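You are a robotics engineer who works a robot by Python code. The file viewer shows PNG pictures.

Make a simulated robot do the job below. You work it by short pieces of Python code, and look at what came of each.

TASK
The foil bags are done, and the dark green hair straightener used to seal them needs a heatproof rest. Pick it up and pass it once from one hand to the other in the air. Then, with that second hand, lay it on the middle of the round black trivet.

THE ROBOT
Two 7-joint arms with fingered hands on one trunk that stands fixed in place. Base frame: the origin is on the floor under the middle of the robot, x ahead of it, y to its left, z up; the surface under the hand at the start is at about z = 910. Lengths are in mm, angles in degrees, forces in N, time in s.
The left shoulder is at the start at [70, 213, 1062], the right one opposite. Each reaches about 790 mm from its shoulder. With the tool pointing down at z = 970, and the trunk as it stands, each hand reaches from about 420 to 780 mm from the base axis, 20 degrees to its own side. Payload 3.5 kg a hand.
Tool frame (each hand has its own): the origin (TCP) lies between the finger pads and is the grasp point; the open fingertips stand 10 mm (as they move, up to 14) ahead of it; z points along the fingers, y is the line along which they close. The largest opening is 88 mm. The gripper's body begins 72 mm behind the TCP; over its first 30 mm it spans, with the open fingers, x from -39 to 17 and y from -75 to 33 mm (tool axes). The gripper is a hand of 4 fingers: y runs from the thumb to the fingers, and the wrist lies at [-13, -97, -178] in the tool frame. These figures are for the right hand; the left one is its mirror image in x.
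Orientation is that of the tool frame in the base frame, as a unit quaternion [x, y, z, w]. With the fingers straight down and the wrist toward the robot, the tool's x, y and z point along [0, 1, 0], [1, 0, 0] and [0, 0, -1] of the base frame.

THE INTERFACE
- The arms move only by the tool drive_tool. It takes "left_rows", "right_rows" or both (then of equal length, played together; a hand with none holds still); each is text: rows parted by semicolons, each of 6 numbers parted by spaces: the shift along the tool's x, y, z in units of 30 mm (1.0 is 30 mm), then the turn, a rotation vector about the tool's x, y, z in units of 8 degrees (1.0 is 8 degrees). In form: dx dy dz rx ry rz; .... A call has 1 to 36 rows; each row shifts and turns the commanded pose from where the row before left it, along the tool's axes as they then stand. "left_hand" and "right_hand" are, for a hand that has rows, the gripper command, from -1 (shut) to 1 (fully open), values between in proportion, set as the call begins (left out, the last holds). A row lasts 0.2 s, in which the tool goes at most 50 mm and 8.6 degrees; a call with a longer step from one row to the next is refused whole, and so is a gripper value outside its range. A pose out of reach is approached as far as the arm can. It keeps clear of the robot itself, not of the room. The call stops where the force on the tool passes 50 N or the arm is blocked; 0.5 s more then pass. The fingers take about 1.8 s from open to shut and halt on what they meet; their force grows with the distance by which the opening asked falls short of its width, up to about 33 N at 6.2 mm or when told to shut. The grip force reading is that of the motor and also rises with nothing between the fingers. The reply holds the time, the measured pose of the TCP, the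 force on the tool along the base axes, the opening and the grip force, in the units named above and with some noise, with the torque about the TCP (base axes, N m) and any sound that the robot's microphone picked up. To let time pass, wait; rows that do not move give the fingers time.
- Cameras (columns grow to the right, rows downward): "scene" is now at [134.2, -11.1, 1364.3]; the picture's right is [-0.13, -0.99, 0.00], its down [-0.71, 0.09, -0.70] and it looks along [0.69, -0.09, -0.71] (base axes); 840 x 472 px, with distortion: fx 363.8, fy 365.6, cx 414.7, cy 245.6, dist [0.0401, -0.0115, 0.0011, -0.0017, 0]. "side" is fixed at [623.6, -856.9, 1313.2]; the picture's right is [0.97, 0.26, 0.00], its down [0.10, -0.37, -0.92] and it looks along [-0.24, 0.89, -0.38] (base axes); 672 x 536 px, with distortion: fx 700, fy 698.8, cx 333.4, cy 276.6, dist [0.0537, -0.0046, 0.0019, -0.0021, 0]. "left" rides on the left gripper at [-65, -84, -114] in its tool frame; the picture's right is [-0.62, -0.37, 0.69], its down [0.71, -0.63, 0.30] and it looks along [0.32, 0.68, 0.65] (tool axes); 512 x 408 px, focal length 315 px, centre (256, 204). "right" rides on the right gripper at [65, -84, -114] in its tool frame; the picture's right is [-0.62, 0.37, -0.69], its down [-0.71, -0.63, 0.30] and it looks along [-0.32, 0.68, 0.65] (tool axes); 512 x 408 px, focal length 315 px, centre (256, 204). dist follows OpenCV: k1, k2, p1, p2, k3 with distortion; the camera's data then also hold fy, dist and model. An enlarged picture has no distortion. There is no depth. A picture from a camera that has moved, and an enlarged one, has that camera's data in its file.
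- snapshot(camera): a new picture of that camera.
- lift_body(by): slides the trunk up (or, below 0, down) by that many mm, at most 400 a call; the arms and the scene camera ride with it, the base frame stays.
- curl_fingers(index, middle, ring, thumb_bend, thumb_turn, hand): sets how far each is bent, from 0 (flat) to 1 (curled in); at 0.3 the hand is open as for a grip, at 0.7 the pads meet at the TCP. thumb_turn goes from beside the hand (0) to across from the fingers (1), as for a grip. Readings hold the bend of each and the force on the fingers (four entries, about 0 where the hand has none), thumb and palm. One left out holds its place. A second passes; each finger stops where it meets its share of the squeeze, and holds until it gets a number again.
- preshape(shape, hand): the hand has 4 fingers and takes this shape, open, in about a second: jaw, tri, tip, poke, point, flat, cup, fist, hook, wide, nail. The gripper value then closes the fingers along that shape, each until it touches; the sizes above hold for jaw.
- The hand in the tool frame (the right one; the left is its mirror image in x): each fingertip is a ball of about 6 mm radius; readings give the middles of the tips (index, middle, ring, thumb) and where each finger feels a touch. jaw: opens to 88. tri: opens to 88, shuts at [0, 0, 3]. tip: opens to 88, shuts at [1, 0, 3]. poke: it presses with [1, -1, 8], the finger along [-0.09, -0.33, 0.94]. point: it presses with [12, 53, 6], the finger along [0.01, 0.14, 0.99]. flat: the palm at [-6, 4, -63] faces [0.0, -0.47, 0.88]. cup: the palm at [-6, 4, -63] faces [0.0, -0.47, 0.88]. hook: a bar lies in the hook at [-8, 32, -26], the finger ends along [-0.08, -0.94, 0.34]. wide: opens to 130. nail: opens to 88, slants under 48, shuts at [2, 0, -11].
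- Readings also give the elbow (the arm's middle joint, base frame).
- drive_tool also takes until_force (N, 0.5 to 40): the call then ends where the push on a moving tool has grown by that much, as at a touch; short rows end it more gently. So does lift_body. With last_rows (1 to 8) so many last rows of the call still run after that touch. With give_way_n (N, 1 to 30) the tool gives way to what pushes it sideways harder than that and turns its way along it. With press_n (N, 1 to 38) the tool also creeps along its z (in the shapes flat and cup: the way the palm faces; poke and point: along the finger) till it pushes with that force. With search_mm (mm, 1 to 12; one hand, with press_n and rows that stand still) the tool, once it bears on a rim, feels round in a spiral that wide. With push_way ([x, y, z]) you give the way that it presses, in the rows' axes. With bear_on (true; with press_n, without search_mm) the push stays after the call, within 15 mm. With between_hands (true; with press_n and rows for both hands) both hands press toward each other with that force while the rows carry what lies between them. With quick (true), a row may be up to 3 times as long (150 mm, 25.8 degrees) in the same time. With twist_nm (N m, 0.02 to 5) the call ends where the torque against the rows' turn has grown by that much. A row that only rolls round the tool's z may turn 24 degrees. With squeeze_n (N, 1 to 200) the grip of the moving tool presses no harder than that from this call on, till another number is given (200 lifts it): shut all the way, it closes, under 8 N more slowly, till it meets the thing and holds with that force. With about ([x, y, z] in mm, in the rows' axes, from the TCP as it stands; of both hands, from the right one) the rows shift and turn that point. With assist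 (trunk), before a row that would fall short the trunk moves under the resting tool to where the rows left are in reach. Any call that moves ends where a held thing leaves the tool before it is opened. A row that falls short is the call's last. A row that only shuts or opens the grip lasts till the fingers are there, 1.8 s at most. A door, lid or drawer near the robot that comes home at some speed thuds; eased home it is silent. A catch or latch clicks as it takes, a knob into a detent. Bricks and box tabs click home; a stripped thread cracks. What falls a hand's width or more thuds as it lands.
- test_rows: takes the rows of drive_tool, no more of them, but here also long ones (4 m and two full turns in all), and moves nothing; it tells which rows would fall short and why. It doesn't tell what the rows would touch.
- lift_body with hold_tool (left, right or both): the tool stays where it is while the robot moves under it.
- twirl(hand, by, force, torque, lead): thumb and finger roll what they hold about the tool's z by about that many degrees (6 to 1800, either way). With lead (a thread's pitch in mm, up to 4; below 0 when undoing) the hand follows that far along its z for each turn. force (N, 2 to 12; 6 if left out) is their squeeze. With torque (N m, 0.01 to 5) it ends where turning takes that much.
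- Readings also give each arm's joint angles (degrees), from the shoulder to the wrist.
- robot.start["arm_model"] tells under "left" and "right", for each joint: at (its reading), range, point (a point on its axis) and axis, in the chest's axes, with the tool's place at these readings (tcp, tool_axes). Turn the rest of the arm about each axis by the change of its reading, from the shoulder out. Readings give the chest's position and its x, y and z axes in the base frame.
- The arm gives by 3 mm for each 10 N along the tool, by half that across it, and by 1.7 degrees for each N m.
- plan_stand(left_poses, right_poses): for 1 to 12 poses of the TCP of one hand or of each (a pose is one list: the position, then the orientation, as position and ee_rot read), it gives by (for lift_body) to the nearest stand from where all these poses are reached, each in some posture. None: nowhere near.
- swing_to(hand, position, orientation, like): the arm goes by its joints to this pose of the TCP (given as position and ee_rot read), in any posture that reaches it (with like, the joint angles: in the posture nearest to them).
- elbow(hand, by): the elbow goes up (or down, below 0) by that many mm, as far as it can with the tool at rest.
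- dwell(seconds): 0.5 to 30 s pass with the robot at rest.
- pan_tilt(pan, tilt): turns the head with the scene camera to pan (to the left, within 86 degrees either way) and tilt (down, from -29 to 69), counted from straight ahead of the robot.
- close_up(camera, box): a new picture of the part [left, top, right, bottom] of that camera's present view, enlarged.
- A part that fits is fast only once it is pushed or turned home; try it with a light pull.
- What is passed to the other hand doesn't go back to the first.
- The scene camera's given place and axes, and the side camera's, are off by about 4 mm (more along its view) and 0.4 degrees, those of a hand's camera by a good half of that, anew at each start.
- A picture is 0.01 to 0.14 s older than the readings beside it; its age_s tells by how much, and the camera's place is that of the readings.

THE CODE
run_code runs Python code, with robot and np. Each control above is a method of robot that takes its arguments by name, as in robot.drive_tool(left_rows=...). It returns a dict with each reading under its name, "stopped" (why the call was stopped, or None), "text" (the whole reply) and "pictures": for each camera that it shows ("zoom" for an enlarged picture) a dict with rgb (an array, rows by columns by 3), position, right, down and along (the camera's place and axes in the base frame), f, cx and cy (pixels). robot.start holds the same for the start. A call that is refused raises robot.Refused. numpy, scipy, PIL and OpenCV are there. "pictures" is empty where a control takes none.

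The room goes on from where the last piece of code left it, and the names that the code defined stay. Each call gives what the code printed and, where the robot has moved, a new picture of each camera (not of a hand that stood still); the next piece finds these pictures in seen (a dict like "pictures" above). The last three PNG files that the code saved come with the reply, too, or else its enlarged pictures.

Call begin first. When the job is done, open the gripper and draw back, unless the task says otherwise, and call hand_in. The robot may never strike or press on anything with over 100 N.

Request:
begin()

```text
The code runs in /workdir/runs/start0.
time: 0.0
left_position: [493.7, 146.1, 1105.1]
left_ee_rot: [0.707, 0.707, -0.001, -0.001]
left_wrist_force: [-0.2, 0.4, -0.5]
left_moment: [0.0, -0.01, -0.03]
left_opening: 87.4
left_grip_force: 0.0
left_shape: jaw
left_bend: [0.3, 0.3, 0.3, 0.3, 0.97]
left_finger forces: [0.0, 0.1, 0.1, 0.0, 0.1, 0.1]
left_fingertips: [[-4.8, 48.1, 2.2], [9.2, 49.6, 2.9], [23.1, 49.5, -0.2], [-0.3, -50.3, 0.2]]
left_joint angles: [164.6, 21.4, 43.0, 103.8, 51.9, -26.7, -13.1]
left_elbow: [164.9, 302.7, 1327.6]
right_position: [458.1, -324.7, 1197.4]
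right_ee_rot: [0.707, 0.707, 0.0, -0.001]
right_wrist_force: [0.8, 0.2, 0.2]
right_moment: [0.0, -0.04, -0.04]
right_opening: 87.6
right_grip_force: 0.1
right_shape: jaw
right_bend: [0.3, 0.3, 0.3, 0.3, 0.97]
right_finger forces: [0.0, 0.1, 0.1, 0.0, 0.0, 0.0]
right_fingertips: [[5.0, 49.2, 1.8], [-9.4, 49.0, 2.8], [-22.2, 50.3, -0.6], [-0.1, -49.9, 0.9]]
right_joint angles: [169.8, -9.2, -50.5, 87.6, -60.8, -43.3, 15.2]
right_elbow: [140.0, -187.9, 1349.8]
trunk travel left (down, up): [-625.0, 215.0]
chest position: [3.1, -0.2, 1062.3]
chest axes: [[1.0, -0.0002, -0.0023], [0.0002, 1.0, 0.0001], [0.0023, -0.0001, 1.0]]
head pan, tilt: [-7.6, 45.4]
at 0 s; pictures: scene, right, left, side
```

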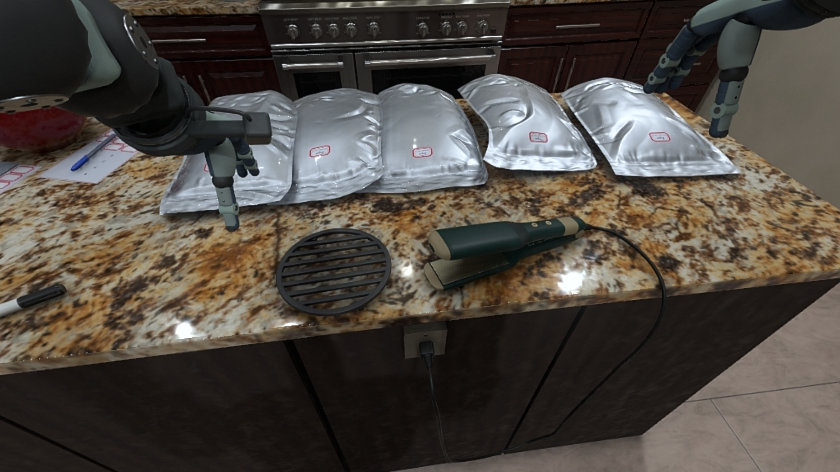

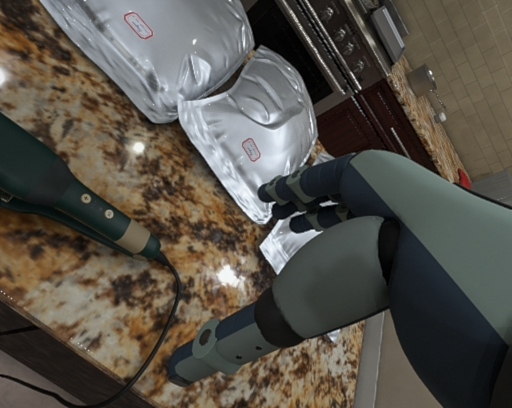

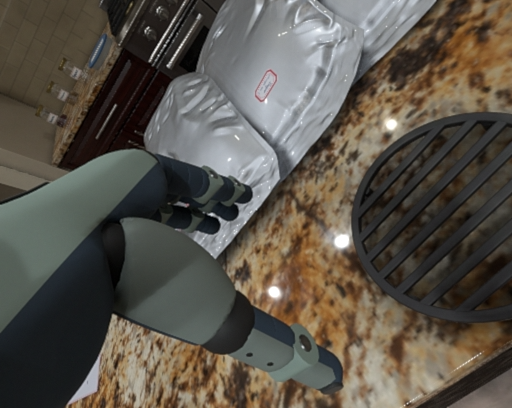

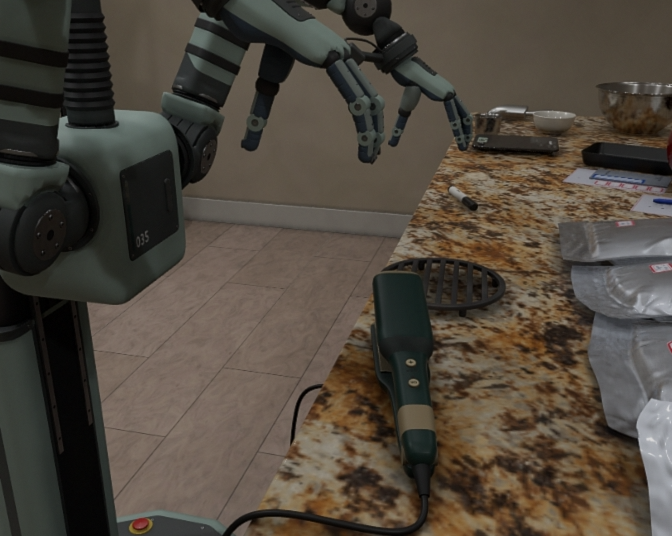

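```python
import numpy as np, cv2
from PIL import Image
print(robot.start.keys())
for k,v in robot.start['pictures'].items():
    print(k,{a:(b if a!='rgb' else b.shape) for a,b in v.items()})
print(robot.start['arm_model'])
r=robot.close_up(camera='scene',box=[400,180,640,315]); z1=r['pictures']['zoom']; Image.fromarray(z1['rgb']).save('a.png')
print({a:(b if a!='rgb' else b.shape) for a,b in z1.items()})
r=robot.close_up(camera='side',box=[300,240,560,536]); z2=r['pictures']['zoom']; Image.fromarray(z2['rgb']).save('b.png')
print({a:(b if a!='rgb' else b.shape) for a,b in z2.items()})
r=robot.close_up(camera='scene',box=[250,205,450,330]); z3=r['pictures']['zoom']; Image.fromarray(z3['rgb']).save('c.png')
print({a:(b if a!='rgb' else b.shape) for a,b in z3.items()})
```

```text
dict_keys(['stopped', 'text', 'time', 'left_position', 'left_ee_rot', 'left_wrist_force', 'left_moment', 'left_opening', 'left_grip_force', 'left_shape', 'left_bend', 'left_finger forces', 'left_fingertips', 'left_joint angles', 'left_elbow', 'right_position', 'right_ee_rot', 'right_wrist_force', 'right_moment', 'right_opening', 'right_grip_force', 'right_shape', 'right_bend', 'right_finger forces', 'right_fingertips', 'right_joint angles', 'right_elbow', 'trunk travel left (down, up)', 'chest position', 'chest axes', 'head pan, tilt', 'pictures', 'arm_model'])
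scene {'position': array([ 134.2,  -11.1, 1364.3]), 'right': array([-1.331e-01, -9.911e-01,  2.000e-04]), 'down': array([-0.7075,  0.0949, -0.7003]), 'along': array([ 0.6941, -0.0933, -0.7138]), 'f': 363.8, 'cx': 414.7, 'cy': 245.6, 'fy': 365.6, 'dist': array([ 0.0401, -0.0115,  0.0011, -0.0017,  0.    ]), 'model': 'radial', 'age_s': 0.035, 'rgb': (472, 840, 3)}
right {'position': array([ 376. , -261.3, 1310.8]), 'right': array([ 0.37  , -0.6204,  0.6915]), 'down': array([-0.6307, -0.7142, -0.3034]), 'along': array([ 0.6821, -0.3238, -0.6556]), 'f': 315.1, 'cx': 256.0, 'cy': 204.0, 'age_s': 0.037, 'rgb': (408, 512, 3)}
left {'position': array([ 409.6,   80.8, 1218.6]), 'right': array([-0.3685, -0.6193, -0.6934]), 'down': array([-0.6303,  0.7147, -0.3034]), 'along': array([ 0.6833,  0.3252, -0.6537]), 'f': 315.1, 'cx': 256.0, 'cy': 204.0, 'age_s': 0.047, 'rgb': (408, 512, 3)}
side {'position': array([ 623.6, -856.9, 1313.2]), 'right': array([0.9666, 0.2563, 0.    ]), 'down': array([ 0.0981, -0.3701, -0.9238]), 'along': array([-0.2368,  0.893 , -0.3828]), 'f': 700.0, 'cx': 333.4, 'cy': 276.6, 'fy': 698.8, 'dist': array([ 0.0537, -0.0046,  0.0019, -0.0021,  0.    ]), 'model': 'radial', 'age_s': 0.048, 'rgb': (536, 672, 3)}
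{'left': {'at': [164.62, 21.38, 43.04, 103.8, 51.93, -26.68, -13.11], 'range': [[-66.0, 170.0], [-23.0, 147.0], [-147.0, 147.0], [2.0, 144.0], [-84.0, 84.0], [-115.0, 115.0], [-172.0, 172.0]], 'point': [[67.5, 145.6, 0.3], [67.5, 213.0, 0.3], [89.2, 245.3, 79.8], [162.1, 302.3, 266.8], [327.2, 152.1, 255.2], [391.4, 159.5, 222.8], [424.7, 159.4, 179.0]], 'axis': [[0.0, -1.0, 0.0001], [-0.9648, 0.0, 0.263], [-0.2449, -0.3647, -0.8984], [0.5884, 0.6805, -0.4366], [0.4216, 0.2026, 0.8839], [0.1804, -0.974, 0.1372], [-0.6047, 0.0002, 0.7964]], 'slides': [False, False, False, False, False, False, False], 'tcp': [489.0, 146.8, 45.4], 'tool_axes': [[0.0002, 1.0, -0.0001], [1.0, -0.0002, 0.0037], [0.0037, -0.0001, -1.0]]}, 'right': {'at': [169.83, -9.18, -50.51, 87.6, -60.81, -43.29, 15.24], 'range': [[-66.0, 170.0], [-23.0, 147.0], [-147.0, 147.0], [2.0, 144.0], [-84.0, 84.0], [-115.0, 115.0], [-172.0, 172.0]], 'point': [[67.5, -145.2, 0.3], [67.5, -212.7, 0.3], [82.8, -198.6, 86.4], [137.0, -187.7, 287.5], [286.2, -349.3, 326.9], [356.2, -336.3, 313.9], [389.4, -336.3, 270.1]], 'axis': [[0.0, -1.0, 0.0001], [0.9847, 0.0, -0.1743], [0.1721, 0.1597, 0.9721], [0.7423, 0.6277, -0.2345], [-0.1448, -0.1915, -0.9708], [0.2093, -0.9648, 0.1591], [0.6047, -0.0002, -0.7965]], 'slides': [False, False, False, False, False, False, False], 'tcp': [453.7, -323.7, 136.4], 'tool_axes': [[0.0002, 1.0, -0.0001], [1.0, -0.0002, 0.0036], [0.0036, -0.0001, -1.0]]}}
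{'position': array([ 134.2,  -11.1, 1364.3]), 'right': array([-1.331e-01, -9.911e-01,  2.000e-04]), 'down': array([-0.7075,  0.0949, -0.7003]), 'along': array([ 0.6941, -0.0933, -0.7138]), 'f': 1285.8, 'cx': 51.7, 'cy': 230.7, 'age_s': 0.035, 'rgb': (475, 840, 3)}
{'position': array([ 623.6, -856.9, 1313.2]), 'right': array([0.9666, 0.2563, 0.    ]), 'down': array([ 0.0981, -0.3701, -0.9238]), 'along': array([-0.2368,  0.893 , -0.3828]), 'f': 1279.9, 'cx': 159.9, 'cy': 66.9, 'age_s': 0.048, 'rgb': (538, 672, 3)}
{'position': array([ 134.2,  -11.1, 1364.3]), 'right': array([-1.331e-01, -9.911e-01,  2.000e-04]), 'down': array([-0.7075,  0.0949, -0.7003]), 'along': array([ 0.6941, -0.0933, -0.7138]), 'f': 1391.3, 'cx': 664.2, 'cy': 154.3, 'age_s': 0.035, 'rgb': (475, 840, 3)}
at 0 s; pictures: a.png, b.png, c.png
```

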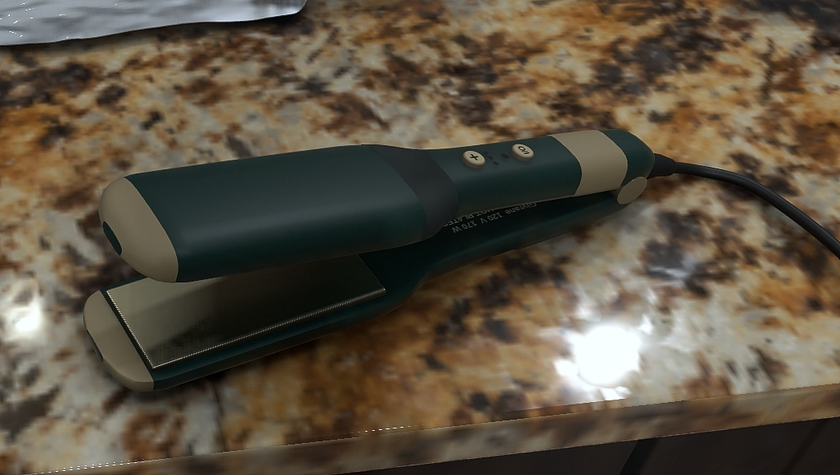

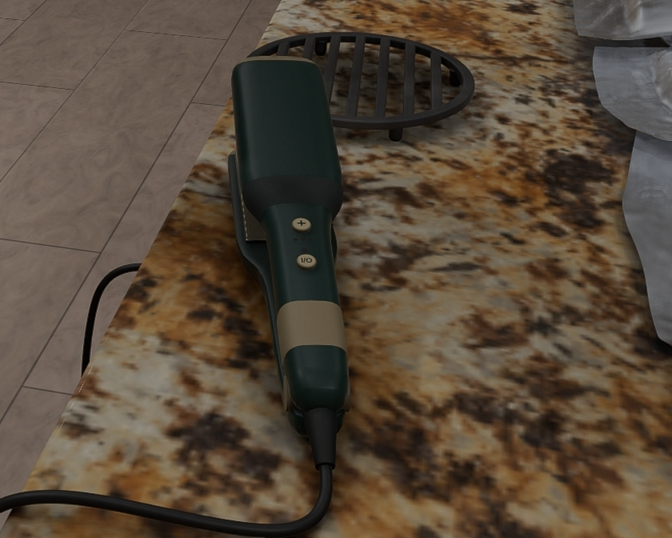

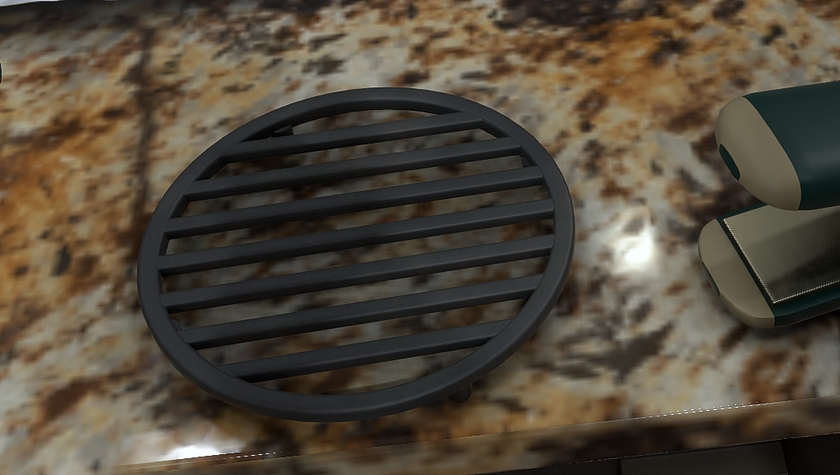

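```python
from scipy.spatial.transform import Rotation as Rot
np.set_printoptions(precision=1,suppress=True,linewidth=160)
def ray(c,u,v):
    f=c['f']; fy=c.get('fy',f)
    if 'dist' in c:
        K=np.array([[f,0,c['cx']],[0,fy,c['cy']],[0,0,1]])
        x,y=cv2.undistortPoints(np.array([[[u,v]]],float),K,np.array(c['dist'])).ravel()
    else: x=(u-c['cx'])/f; y=(v-c['cy'])/fy
    d=np.array(c['along'])+x*np.array(c['right'])+y*np.array(c['down'])
    return np.array(c['position'],float),d/np.linalg.norm(d)
def onz(c,u,v,z):
    o,d=ray(c,u,v); return o+d*(z-o[2])/d[2]
def tri(*obs):
    A=np.zeros((3,3));b=np.zeros(3);rs=[]
    for c,u,v in obs:
        o,d=ray(c,u,v);M=np.eye(3)-np.outer(d,d);A+=M;b+=M@o;rs.append((o,M))
    p=np.linalg.solve(A,b)
    return p,[round(float(np.linalg.norm(M@(p-o))),1) for o,M in rs]
def proj(c,p):
    q=np.array(p,float)-c['position']; x=q@c['right']/(q@c['along']); y=q@c['down']/(q@c['along'])
    if 'dist' in c:
        k1,k2,p1,p2,k3=c['dist'];r2=x*x+y*y;k=1+k1*r2+k2*r2*r2
        x,y=x*k+2*p1*x*y+p2*(r2+2*x*x),y*k+p1*(r2+2*y*y)+2*p2*x*y
    return np.array([c['cx']+c['f']*x,c['cy']+c.get('fy',c['f'])*y])
S=robot.start['pictures']
print('+',tri((z1,474,157),(z2,301,224),(S['right'],86,198)))
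print('io',tri((z1,523,151),(z2,307,261),(S['right'],109,213)))
print('relief end',tri((z1,675,167),(z2,325,466),(S['right'],168,262)))
print('+',tri((z1,474,157),(z2,301,224)))
print('io',tri((z1,523,151),(z2,307,261)))
for nm,u,v,z in [('low tip',100,352,918),('low tip near corner',152,388,915),('hinge',631,190,925),('up tip',112,238,970),('plate c1',152,366,927),('plate c2',385,290,927),('plate c3',105,291,927)]:
    print(nm,onz(z1,u,v,z))
# trivet rim
rim=[(138,275),(160,197),(230,130),(300,99),(380,87),(470,101),(540,143),(574,215),(555,295),(500,357),(420,402),(310,419),(220,398),(160,343)]
rim2=[(473,88),(455,60),(400,38),(340,31),(280,38),(450,116),(400,126),(350,127)]
def fitc(P):
    P=np.array(P)[:,:2];A=np.c_[2*P,np.ones(len(P))];s=np.linalg.lstsq(A,(P**2).sum(1),rcond=None)[0]
    r=np.sqrt(s[2]+s[0]**2+s[1]**2);return s[:2],r,np.std(np.linalg.norm(P-s[:2],axis=1))
for z in (915,920,925,930,935):
    print(z,fitc([onz(z3,u,v,z) for u,v in rim]),fitc([onz(z2,u,v,z) for u,v in rim2]))
r=robot.close_up(camera='right',box=[0,100,220,300]); z4=r['pictures']['zoom']; Image.fromarray(z4['rgb']).save('a.png')
r=robot.close_up(camera='scene',box=[380,190,720,472]); z5=r['pictures']['zoom']; Image.fromarray(z5['rgb']).save('b.png')
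```

```text
+ (array([ 539.9, -255.6,  971.7]), [4.0, 2.6, 2.5])
io (array([ 547.5, -283.1,  965.8]), [4.5, 2.8, 2.7])
relief end (array([ 573.4, -385.5,  921.2]), [6.0, 3.1, 3.4])
+ (array([ 540.5, -258.1,  971.8]), [2.9, 2.9])
io (array([ 547.9, -285.7,  966. ]), [3.3, 3.3])
low tip [490.4 -80.7 918. ]
low tip near corner [ 469.8 -100.5  915. ]
hinge [ 551.3 -355.9  925. ]
up tip [509.9 -87.6 970. ]
plate c1 [ 472.5 -100.3  927. ]
plate c2 [ 501.7 -213.8  927. ]
plate c3 [518.1 -87.2 927. ]
915 (array([541.2,  66.4]), np.float64(92.6374276281051), np.float64(0.8137811447541254)) (array([529. ,  93.7]), np.float64(97.9067057764449), np.float64(1.544602606921947))
920 (array([536.6,  65.5]), np.float64(91.60651924141172), np.float64(0.8047250447685257)) (array([530.2,  81.8]), np.float64(96.67733980737988), np.float64(1.5252077976939815))
925 (array([532.1,  64.6]), np.float64(90.5756108547168), np.float64(0.7956689447829498)) (array([531.3,  69.8]), np.float64(95.44797383831087), np.float64(1.505812988466074))
930 (array([527.6,  63.8]), np.float64(89.54470246802373), np.float64(0.7866128447973741)) (array([532.5,  57.9]), np.float64(94.21860786924366), np.float64(1.4864181792381503))
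935 (array([523. ,  62.9]), np.float64(88.5137940813339), np.float64(0.7775567448118217)) (array([533.7,  46. ]), np.float64(92.98924190017297), np.float64(1.4670233700103952))
at 0 s; pictures: a.png, b.png
```

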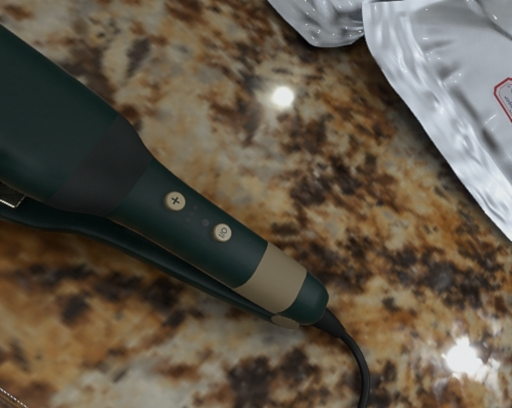

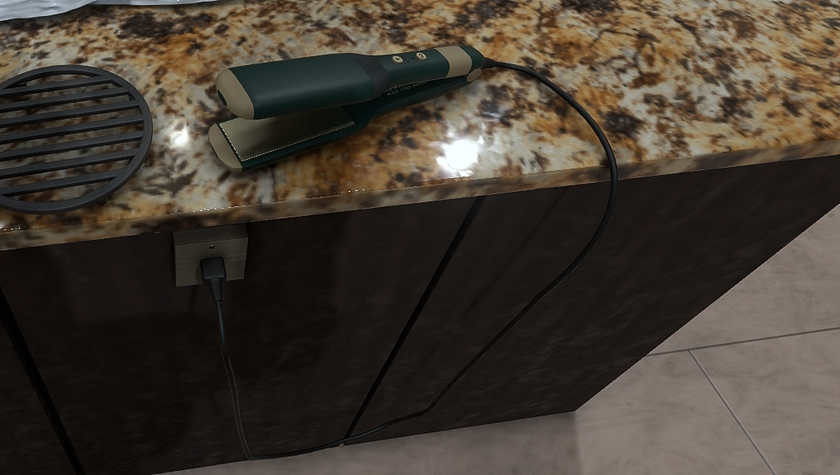

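```python
O=np.array([566.5,-360,910.]); th=np.radians(14.6)
A=np.array([-np.sin(th),np.cos(th),0]); N=np.array([np.cos(th),np.sin(th),0]); Z=np.array([0,0,1.])
def loc(p): q=np.array(p)-O; return np.array([q@A,q@N,q[2]])
def glob(s,n,h): return O+s*A+n*N+h*Z
def onplane(c,u,v,n=0):
    o,d=ray(c,u,v); t=(n-(o-O)@N)/(d@N); return o+t*d
for nm,u,v,n in [('+',474,157,0),('io',523,151,0),('uptip',112,238,0),('lowtip',95,347,0),('hinge',631,190,-17),('relief start',655,165,0),('relief end',675,167,0),('plate c1',152,366,-24),('plate c3',105,291,24),('plate c2',385,290,-24),('up beige near',177,281,-29),('up black near',430,240,-28),('up black near2',457,222,-18),('band1',576,194,-17),('band2',620,190,-17),('low beige',154,390,-29)]:
    print(nm,loc(onplane(z1,u,v,n)))
print(tri((z1,631,190),(z4,285,322)), loc(tri((z1,631,190),(z4,285,322))[0]))
print(loc(tri((z1,385,290),(z4,23,200),(z2,246,240))[0]),tri((z1,385,290),(z4,23,200),(z2,246,240))[1])
print(loc(tri((z1,474,157),(z4,175,200),(z2,301,224))[0]))
print(loc(tri((z1,523,151),(z4,222,232),(z2,307,261))[0]))
for nm,u,v,h in [('band L',277,312,40),('band R',342,312,40),('head L',244,190,70),('head R',342,190,70),('neck L',269,225,55),('neck R',332,225,55),('tipL',232,75,85),('tipR',322,75,85)]:
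    print(nm,loc(onz(z2,u,v,910+h)))

last=robot.start
def pose(h,r=None):
    r=r or last
    return np.array(r[h+'_position'],float),Rot.from_quat(r[h+'_ee_rot'])
def mkrows(p0,R0,p1,R1,n):
    rv=(R0.inv()*R1).as_rotvec()/n; rows=[];R=R0
    for i in range(n):
        d=R.inv().apply((np.array(p1)-p0)/n)
        rows.append(' '.join('%.4f'%x for x in np.r_[d/30,np.degrees(rv)/8])); R=R*Rot.from_rotvec(rv)
    return rows
def nrows(p0,R0,p1,R1,step,ang):
    return max(1,int(np.ceil(max(np.linalg.norm(np.array(p1)-p0)/step,np.degrees((R0.inv()*R1).magnitude())/ang))))
def show(r,hs=('left','right')):
    print('t',r['time'],'stopped',r['stopped'])
    for h in hs:
        print(h,np.array(r[h+'_position']),np.round(r[h+'_ee_rot'],3).tolist(),'F',r[h+'_wrist_force'],'M',r[h+'_moment'],'open',r[h+'_opening'],'grip',r[h+'_grip_force'],'ff',r[h+'_finger forces'],'q',r[h+'_joint angles'])
def go(step=25,ang=5,test=False,quiet=False,**kw):
    global last
    tg={h:kw.pop(h) for h in ('left','right') if h in kw}
    st={h:pose(h) for h in tg}
    tg={h:(np.array(t[0],float),t[1] if t[1] is not None else st[h][1]) for h,t in tg.items()}
    n=max(nrows(*st[h],*tg[h],step,ang) for h in tg)
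    args={h+'_rows':'; '.join(mkrows(*st[h],*tg[h],n)) for h in tg}
    if test: return robot.test_rows(**args)['text']
    last=robot.drive_tool(**args,**kw)
    if not quiet: show(last,tuple(tg))
    return last
RD=Rot.from_matrix(np.array([[0,1,0],[1,0,0],[0,0,-1.]]).T)
print(RD.as_quat())
```

```text
+ [102.7   0.   58.1]
io [73.6  0.  51.9]
uptip [284.7   0.   75.9]
lowtip [290.5   0.    8.3]
hinge [ 12.3 -17.   19.5]
relief start [-20.8   0.   10.1]
relief end [-36.5   0.    3.2]
plate c1 [274.2 -24.   14.9]
plate c3 [275.2  24.   14.4]
plate c2 [156.  -24.   14.3]
up beige near [269.1 -29.   72.7]
up black near [142.2 -28.   45.7]
up black near2 [119.3 -18.   39. ]
band1 [ 49.  -17.   30.2]
band2 [ 20.1 -17.   22.3]
low beige [274.9 -29.    4.3]
(array([ 545.5, -347.9,  933.6]), [2.6, 2.6]) [ 17.1 -17.3  23.6]
[161.6 -23.2  20.8] [5.0, 4.1, 1.0]
[107.8   0.5  61.7]
[79.1  0.8 55.7]
band L [ 56.9 -13.1  40. ]
band R [57.1 19.9 40. ]
head L [131.6 -26.3  70. ]
head R [131.8  27.8  70. ]
neck L [119.2 -13.   55. ]
neck R [119.4  21.5  55. ]
tipL [259.4 -27.2  85. ]
tipR [259.6  30.4  85. ]
[0.7 0.7 0.  0. ]
at 0 s; pictures: none, as the robot has not moved
```

```python
AM=robot.start['arm_model']
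def fk(h,q,chest):
    m=AM[h]; T=np.eye(4); pts=[]
    for i in range(7):
        ax=np.array(m['axis'][i]);ax=ax/np.linalg.norm(ax);p=np.array(m['point'][i])
        pts.append((T@np.r_[p,1])[:3]+chest)
        R=Rot.from_rotvec(ax*np.radians(q[i]-m['at'][i])).as_matrix()
        Ti=np.eye(4);Ti[:3,:3]=R;Ti[:3,3]=p-R@p;T=T@Ti
    return (T@np.r_[m['tcp'],1])[:3]+chest,Rot.from_matrix(T[:3,:3]@np.array(m['tool_axes']).T),np.array(pts)
from scipy.optimize import least_squares
def ik(h,p,R,q0,chest,w=0.05):
    lo,hi=np.array(AM[h]['range']).T; mid=(lo+hi)/2; half=(hi-lo)/2
    def f(q):
        pp,RR,_=fk(h,q,chest); return np.r_[pp-p,np.degrees((R.inv()*RR).as_rotvec())*3,w*0.1*(q-q0),w*20*((q-mid)/half)**6]
    s=least_squares(f,np.clip(q0,lo+1,hi-1),bounds=(lo,hi)); return s.x,np.linalg.norm(s.fun[:6])
def Rz(a): return Rot.from_euler('z',a,degrees=True)
def Ry(a): return Rot.from_euler('y',a,degrees=True)
def Rx(a): return Rot.from_euler('x',a,degrees=True)
Rv=Rz(14)*Ry(-35)*RD
print(Rv.as_matrix().round(2).tolist())
pv=np.array([470,-420,1010.])
print('cam',pv+Rv.apply([65,-84,-114]),Rv.apply([-.32,.68,.65]).round(2).tolist(),'thumb',pv+Rv.apply([0,-57,9]))
print(go(right=(pv,Rv),test=True))
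q,e=ik('right',pv,Rv,np.array(last['right_joint angles']),np.array(last['chest position']));print(q,e,fk('right',q,np.array(last['chest position']))[2])
```

```text
[[-0.24, 0.79, 0.56], [0.97, 0.2, 0.14], [0.0, 0.57, -0.82]]
cam [ 324.1 -389.4 1055.2] [0.98, -0.09, -0.14] thumb [ 429.7 -430.   969.9]
every row is in reach
right fingertips at the last pose, as now bent (base frame): [[509.0, -404.0, 1036.0], [514.0, -418.0, 1035.0], [515.0, -432.0, 1038.0], [431.0, -429.0, 979.0]]
[158.5  25.5 -58.1 114.7 -71.6   4.8 -53.3] 0.005398431146106291 [[  70.6 -145.4 1062.6]
 [  70.6 -212.9 1062.6]
 [  99.7 -251.1 1137. ]
 [ 177.9 -362.2 1295.3]
 [ 232.8 -497.1 1125.8]
 [ 297.1 -476.2 1100.1]
 [ 347.8 -463.5 1083.1]]
at 0 s; pictures: scene, side
```

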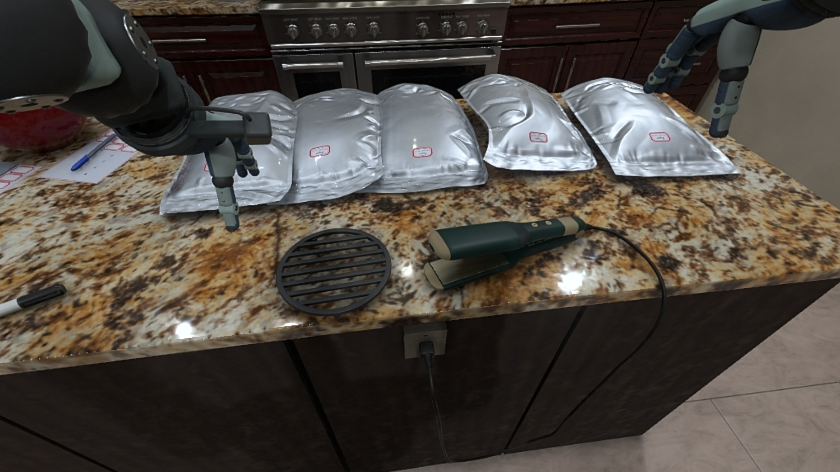

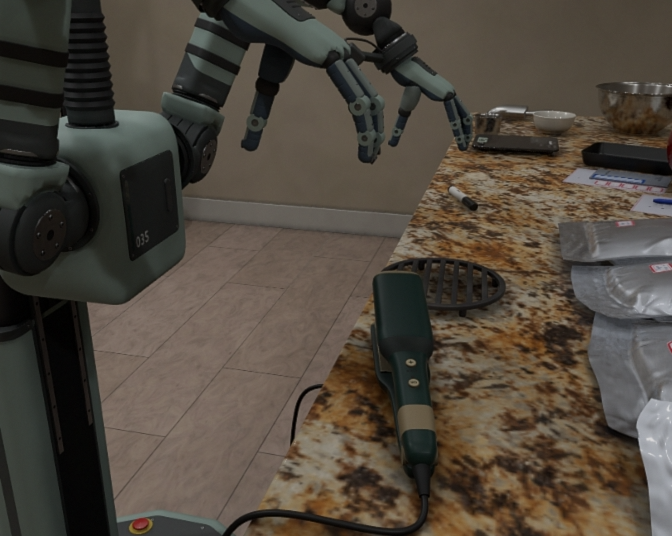

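```python
Rv=Rz(14)*Ry(-30)*RD
pv=np.array([470,-400,995.])
r=go(right=(pv,Rv))
c=r['pictures']['right']
pts=np.array([proj(c,glob(s,0,h)) for s,h in [(-20,10),(0,40),(150,0),(150,75),(290,0),(290,95)]]);print(pts)
print(r['text'])
```

```text
t 3.0 stopped None
right [ 469.8 -399.8  994.8] [0.595, 0.761, 0.204, 0.161] F [0.8, 0.3, 0.4] M [-0.01, 0.0, -0.02] open 87.6 grip 0.1 ff [0.1, 0.1, 0.1, 0.0, 0.0, 0.0] q [153.7, 18.5, -59.0, 118.2, -73.4, 7.2, -51.2]
Traceback (most recent call last):
  File "code5", line 5, in <module>
    c=r['pictures']['right']
      ~~~~~~~~~~~~~^^^^^^^^^
KeyError: 'right'
at 3 s; pictures: scene, right, side
```

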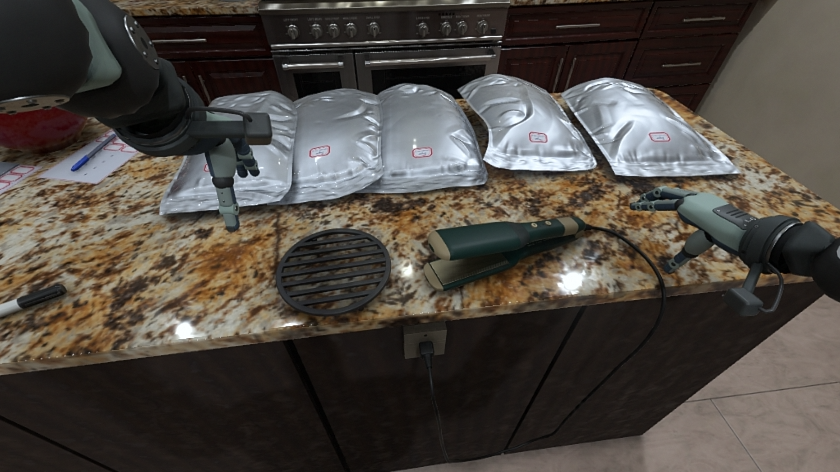

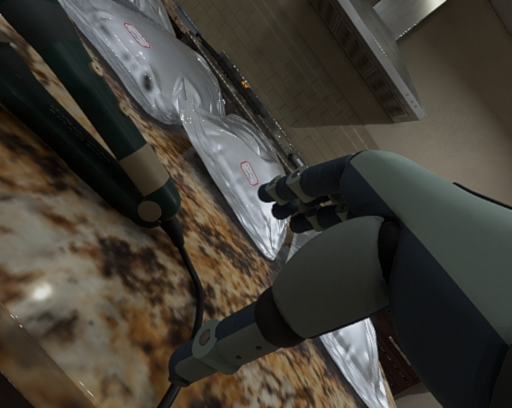

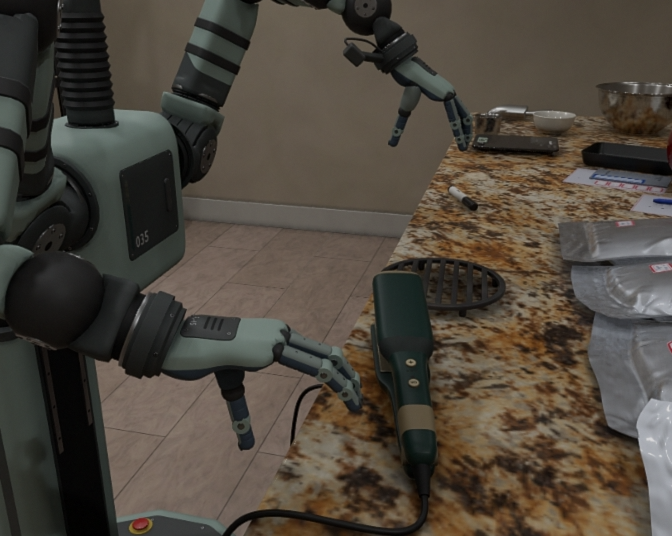

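```python
def snap(cam): return robot.snapshot(camera=cam)['pictures'][cam]
def zoom(cam,box): return robot.close_up(camera=cam,box=[int(b) for b in box])['pictures']['zoom']
def projN(c,P):
    q=P-c['position']; w=q@c['along']; x=q@c['right']/w; y=q@c['down']/w
    if 'dist' in c:
        k1,k2,p1,p2,k3=c['dist'];r2=x*x+y*y;k=1+k1*r2+k2*r2*r2
        x,y=x*k+2*p1*x*y+p2*(r2+2*x*x),y*k+p1*(r2+2*y*y)+2*p2*x*y
    return (c['cx']+c['f']*x).astype(np.float32),(c['cy']+c.get('fy',c['f'])*y).astype(np.float32)
def rect(c,o,ex,ey,xr,yr,sc=4,gain=1.0,grid=10,gamma=0.7):
    xs=np.arange(xr[0],xr[1],np.sign(xr[1]-xr[0])/sc); ys=np.arange(yr[0],yr[1],np.sign(yr[1]-yr[0])/sc)
    X,Y=np.meshgrid(xs,ys); P=o+X[...,None]*ex+Y[...,None]*ey
    u,v=projN(c,P); im=cv2.remap(c['rgb'],u,v,cv2.INTER_CUBIC)
    im=np.clip(255*(im/255.)**gamma*gain,0,255).astype(np.uint8).copy()
    for g in range(-1000,1500,grid):
        if min(xr)<g<max(xr):
            i=int(np.argmin(abs(xs-g)))
            if g%(2*grid)==0: cv2.putText(im,str(g),(i-10,12),0,0.4,(255,255,0),1)
            for gg in range(-1000,1500,grid):
                if min(yr)<gg<max(yr):
                    j=int(np.argmin(abs(ys-gg))); cv2.circle(im,(i,j),1,(0,255,255),-1)
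        if min(yr)<g<max(yr):
            j=int(np.argmin(abs(ys-g))); cv2.putText(im,str(g),(2,j+4),0,0.4,(255,255,0),1)
    return im
def save(im,n): Image.fromarray(im).save(n)
h1=zoom('right',[0,0,300,260])
save(rect(h1,glob(0,-17,0),A,Z,(170,-50),(90,-10),sc=5),'a.png')
r=go(right=([420,-295,1000.],Rv))
h2=zoom('right',[0,0,300,340]); h2f=snap('right')
save(rect(h2f,glob(0,-17,0),A,Z,(310,-50),(110,-10),sc=3),'b.png')
save(h2['rgb'],'c.png')
```

```text
t 4.6 stopped None
right [ 422.6 -299.   999.1] [0.593, 0.763, 0.202, 0.158] F [-1.0, 0.0, -0.7] M [0.02, 0.01, 0.01] open 87.6 grip 0.0 ff [0.0, 0.0, 0.1, 0.1, 0.0, 0.1] q [153.9, 1.9, -63.5, 144.0, -83.4, 11.8, -61.6]
at 5 s; pictures: scene, right, side, a.png, b.png, c.png
```

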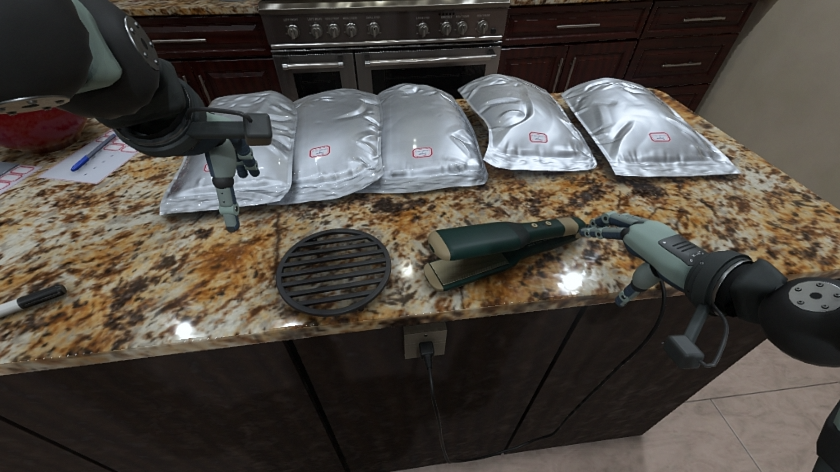

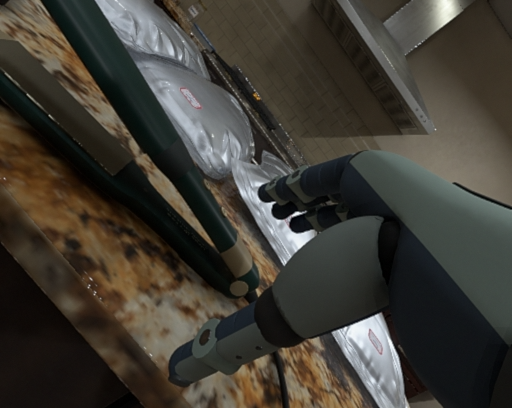

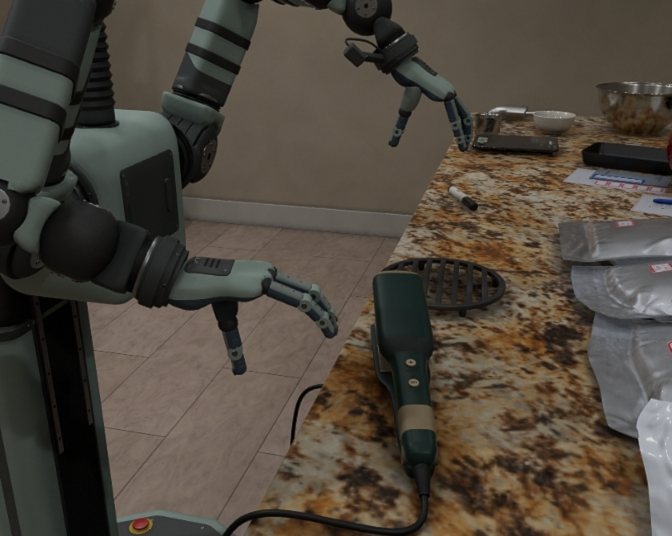

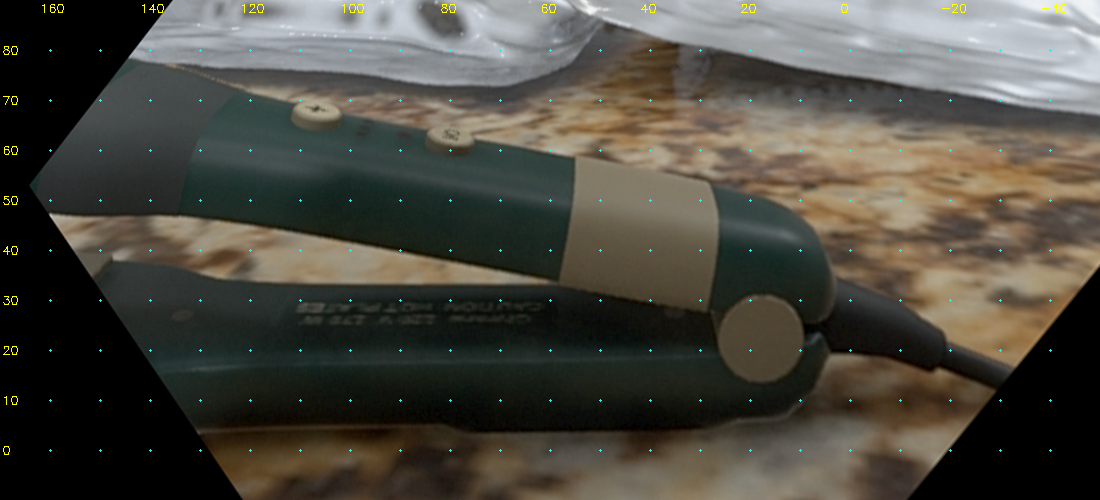

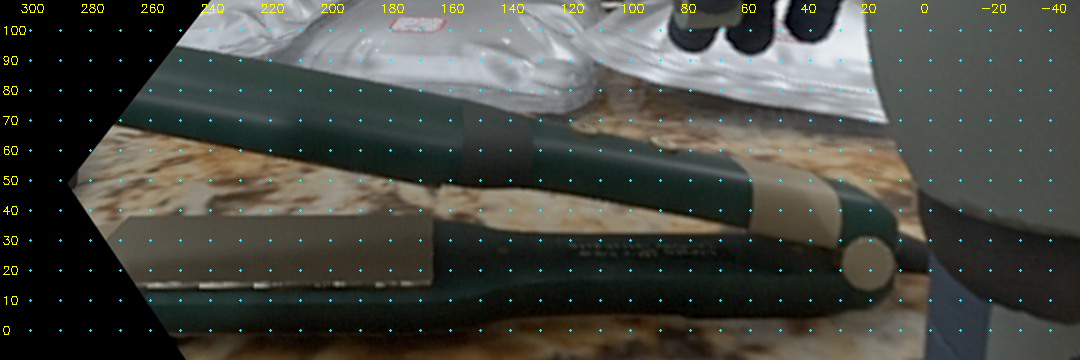

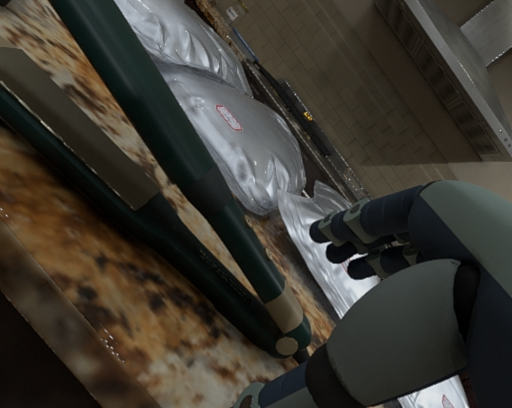

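```python
r=go(right=([500,-340,1090.],Rz(14.6)*RD),right_hand=-0.22)
r=robot.drive_tool(right_rows='0 0 0 0 0 0;0 0 0 0 0 0'); last=r
print(r['right_opening'],r['right_fingertips'],r['right_bend'])
p,R=pose('right'); M=R.as_matrix()
sd=snap('side')
pp=np.array([proj(sd,p+R.apply(x)) for x in [(0,-180,-220),(0,70,30),(0,-180,30),(0,70,-220)]]);print(pp)
box=[max(0,pp[:,0].min()),max(0,pp[:,1].min()),min(672,pp[:,0].max()),min(536,pp[:,1].max())]
zz=zoom('side',box)
save(rect(zz,p,M[:,1],M[:,2],(-180,70),(-200,30),sc=3.5),'a.png')
sc=snap('scene')
pl,Rl=pose('left')
u=proj(sc,pl+Rl.apply([-65,-84,-114]));print(u)
save(zoom('scene',[150,70,310,200])['rgb'],'b.png')
save(zoom('side',[320,0,490,160])['rgb'],'c.png')
```

```text
t 6.4 stopped None
right [ 499.1 -340.5 1091.4] [0.612, 0.791, 0.003, -0.004] F [0.0, -0.5, -0.2] M [-0.02, 0.01, 0.03] open 31.1 grip 0.1 ff [0.0, 0.0, 0.0, 0.0, 0.0, 0.0] q [154.5, -4.8, -55.3, 91.3, -67.3, -26.5, -2.6]
33.6 [[5.0, 22.9, 2.6], [-9.1, 22.7, 3.8], [-23.4, 23.7, -1.0], [-0.3, -23.2, 3.5]] [0.55, 0.54, 0.54, 0.56, 1.0]
[[ 90.  -13.6]
 [431.6 311.9]
 [132.5 311.5]
 [451.9 -11.8]]
[250.7 135. ]
at 7 s; pictures: scene, right, side, a.png, b.png, c.png
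```

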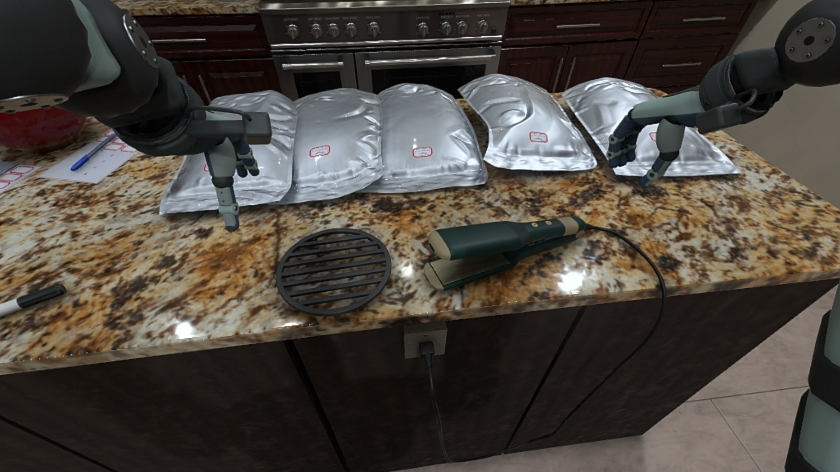

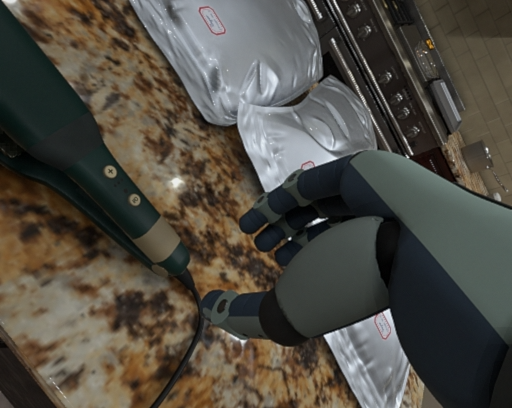

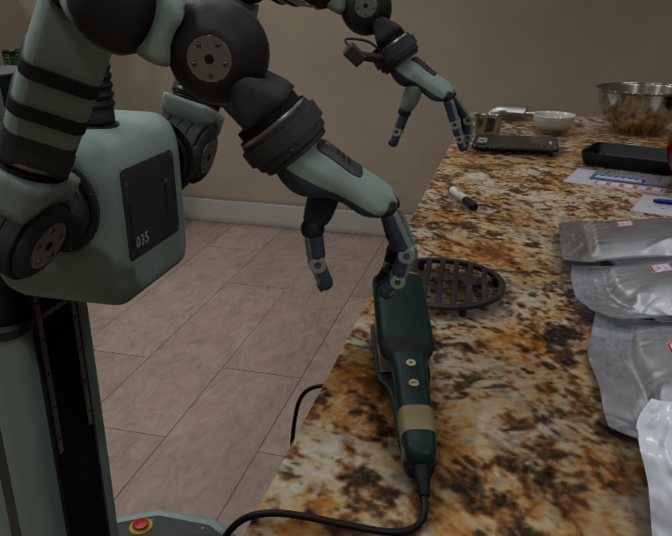

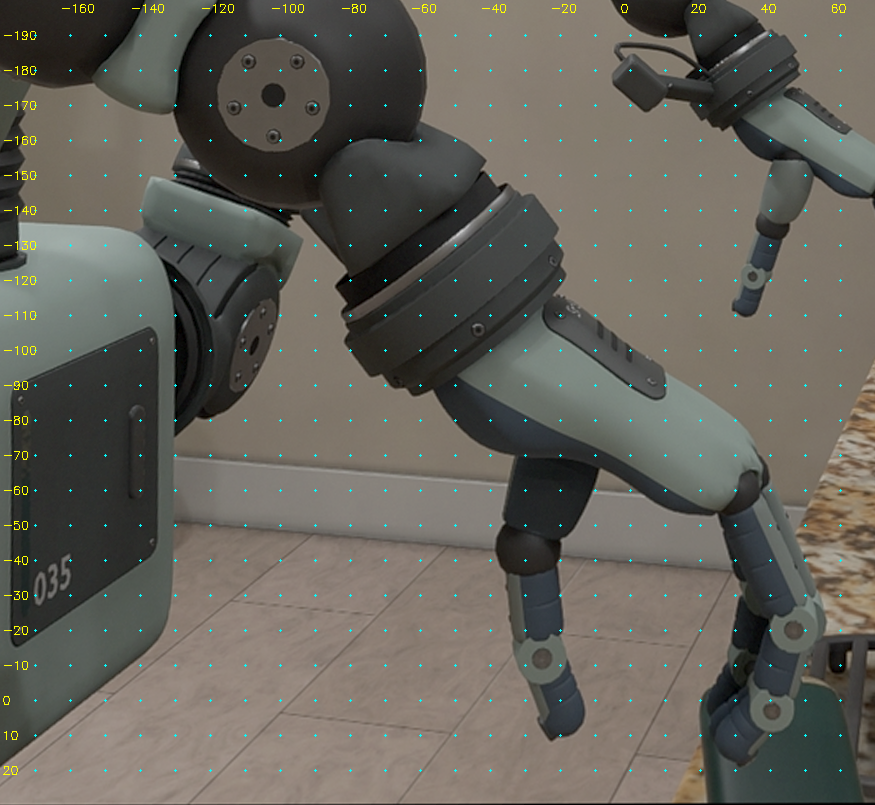

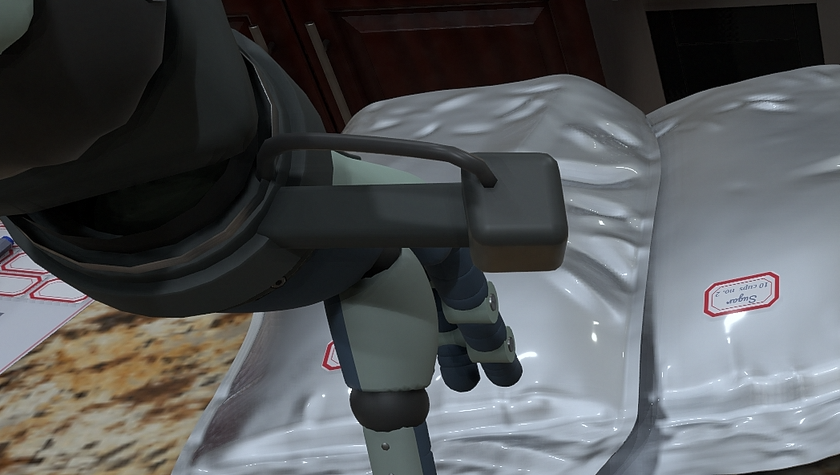

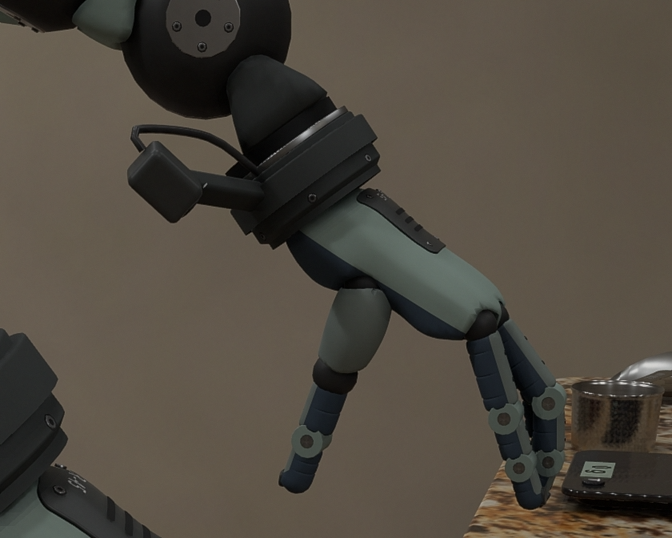

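```python
def caps(h,op=35):
    w=op/2+6
    C=[((69,-93,-123),(69,-93,-123),20),((69,-105,-138),(20,-78,-138),5),((20,-60,-115),(60,-88,-120),9),
       ((-13,-52,-118),(-13,-56,-122),38),((-13,-97,-178),(-13,-97,-178),40),
       ((-5,-40,-95),(8,25,-65),13),((-20,-40,-95),(-28,27,-65),12),
       ((8,-20,-70),(2,-w*.6-13,-42),12),((2,-w*.6-13,-42),(0,-w,3),7.5)]
    for x0,x1,z in((10,5,3),(-9,-9,3),(-28,-23,0)):
        C+=[((x0,29,-65),((x0+x1)/2,w*.6+26,-25),7.5),(((x0+x1)/2,w*.6+26,-25),(x1,w,z),7)]
    P=[];Rr=[]
    for a,b,r in C:
        for t in np.linspace(0,1,7): P.append(np.array(a)*(1-t)+np.array(b)*t);Rr.append(r)
    P=np.array(P,float)
    if h=='left':P[:,0]*=-1
    return P,np.array(Rr)
def clear(pr,Rr_,pl,Rl_,opr=35,opl=60):
    a,ra=caps('right',opr);b,rb=caps('left',opl)
    D=np.linalg.norm((pr+Rr_.apply(a))[:,None]-(pl+Rl_.apply(b))[None],axis=2)-ra[:,None]-rb[None]
    i,j=np.unravel_index(D.argmin(),D.shape);return round(D.min(),1),i//7,j//7
def Rgrip(alpha,yaw=14.6): return Rz(yaw)*Rx(alpha)*RD   # alpha>0: wrist leans to the right (-y)
print(Rgrip(35).apply([0,0,1]).round(2).tolist())
for aR,sR in((30,55),(35,58),(40,58),(40,65),(45,70)):
    print(aR,sR,[ (aL,clear(glob(sR,0,30),Rgrip(aR),glob(118,0,38),Rgrip(-aL))) for aL in (10,15,20,25,30)])
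ch=np.array(last['chest position'])
for dz in (0,100,200):
    q,e=ik('right',glob(58,0,30),Rgrip(38),np.array(last['right_joint angles']),ch+[0,0,dz]);print(dz,q,round(e,2),fk('right',q,ch+[0,0,dz])[2][3:])
h3=zoom('right',[40,110,240,310]);save(h3['rgb'],'a.png')
save(rect(h3,glob(0,0,52),A,N,(170,-40),(45,-45),sc=5),'b.png')
save(h1['rgb'],'c.png')
```

```text
[-0.14, 0.56, -0.82]
30 55 [(10, (np.float64(-21.8), np.int64(0), np.int64(0))), (15, (np.float64(-9.8), np.int64(0), np.int64(0))), (20, (np.float64(2.4), np.int64(0), np.int64(0))), (25, (np.float64(14.7), np.int64(0), np.int64(0))), (30, (np.float64(27.0), np.int64(0), np.int64(0)))]
35 58 [(10, (np.float64(-12.6), np.int64(0), np.int64(0))), (15, (np.float64(-0.5), np.int64(0), np.int64(0))), (20, (np.float64(11.7), np.int64(0), np.int64(0))), (25, (np.float64(24.0), np.int64(0), np.int64(0))), (30, (np.float64(36.3), np.int64(0), np.int64(0)))]
40 58 [(10, (np.float64(-0.3), np.int64(0), np.int64(0))), (15, (np.float64(11.8), np.int64(0), np.int64(0))), (20, (np.float64(24.0), np.int64(0), np.int64(0))), (25, (np.float64(36.3), np.int64(0), np.int64(0))), (30, (np.float64(36.5), np.int64(10), np.int64(10)))]
40 65 [(10, (np.float64(-7.3), np.int64(0), np.int64(0))), (15, (np.float64(4.8), np.int64(0), np.int64(0))), (20, (np.float64(17.1), np.int64(0), np.int64(0))), (25, (np.float64(29.4), np.int64(0), np.int64(0))), (30, (np.float64(29.8), np.int64(10), np.int64(10)))]
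45 70 [(10, (np.float64(-0.0), np.int64(0), np.int64(0))), (15, (np.float64(12.1), np.int64(0), np.int64(0))), (20, (np.float64(24.4), np.int64(0), np.int64(0))), (25, (np.float64(25.1), np.int64(10), np.int64(10))), (30, (np.float64(25.1), np.int64(10), np.int64(10)))]
0 [133.   31.5 -19.4  75.8 -57.8 -32.4   2.9] 0.0 [[ 268.1 -375.7 1210.8]
 [ 427.1 -477.6 1091.2]
 [ 488.3 -443.9 1072.4]
 [ 513.4 -409.4 1037.8]]
100 [117.8  33.4 -15.3  72.6 -57.6 -24.7  -4.5] 0.0 [[ 296.5 -382.3 1250.7]
 [ 431.5 -478.5 1100.9]
 [ 488.3 -443.9 1072.4]
 [ 513.4 -409.4 1037.8]]
200 [ 97.5  35.1  -6.1  59.6 -58.3 -20.8  -6.7] 0.0 [[ 310.8 -385.8 1265.1]
 [ 434.5 -480.  1104.7]
 [ 488.3 -443.9 1072.4]
 [ 513.4 -409.4 1037.8]]
at 7 s; pictures: a.png, b.png, c.png
```

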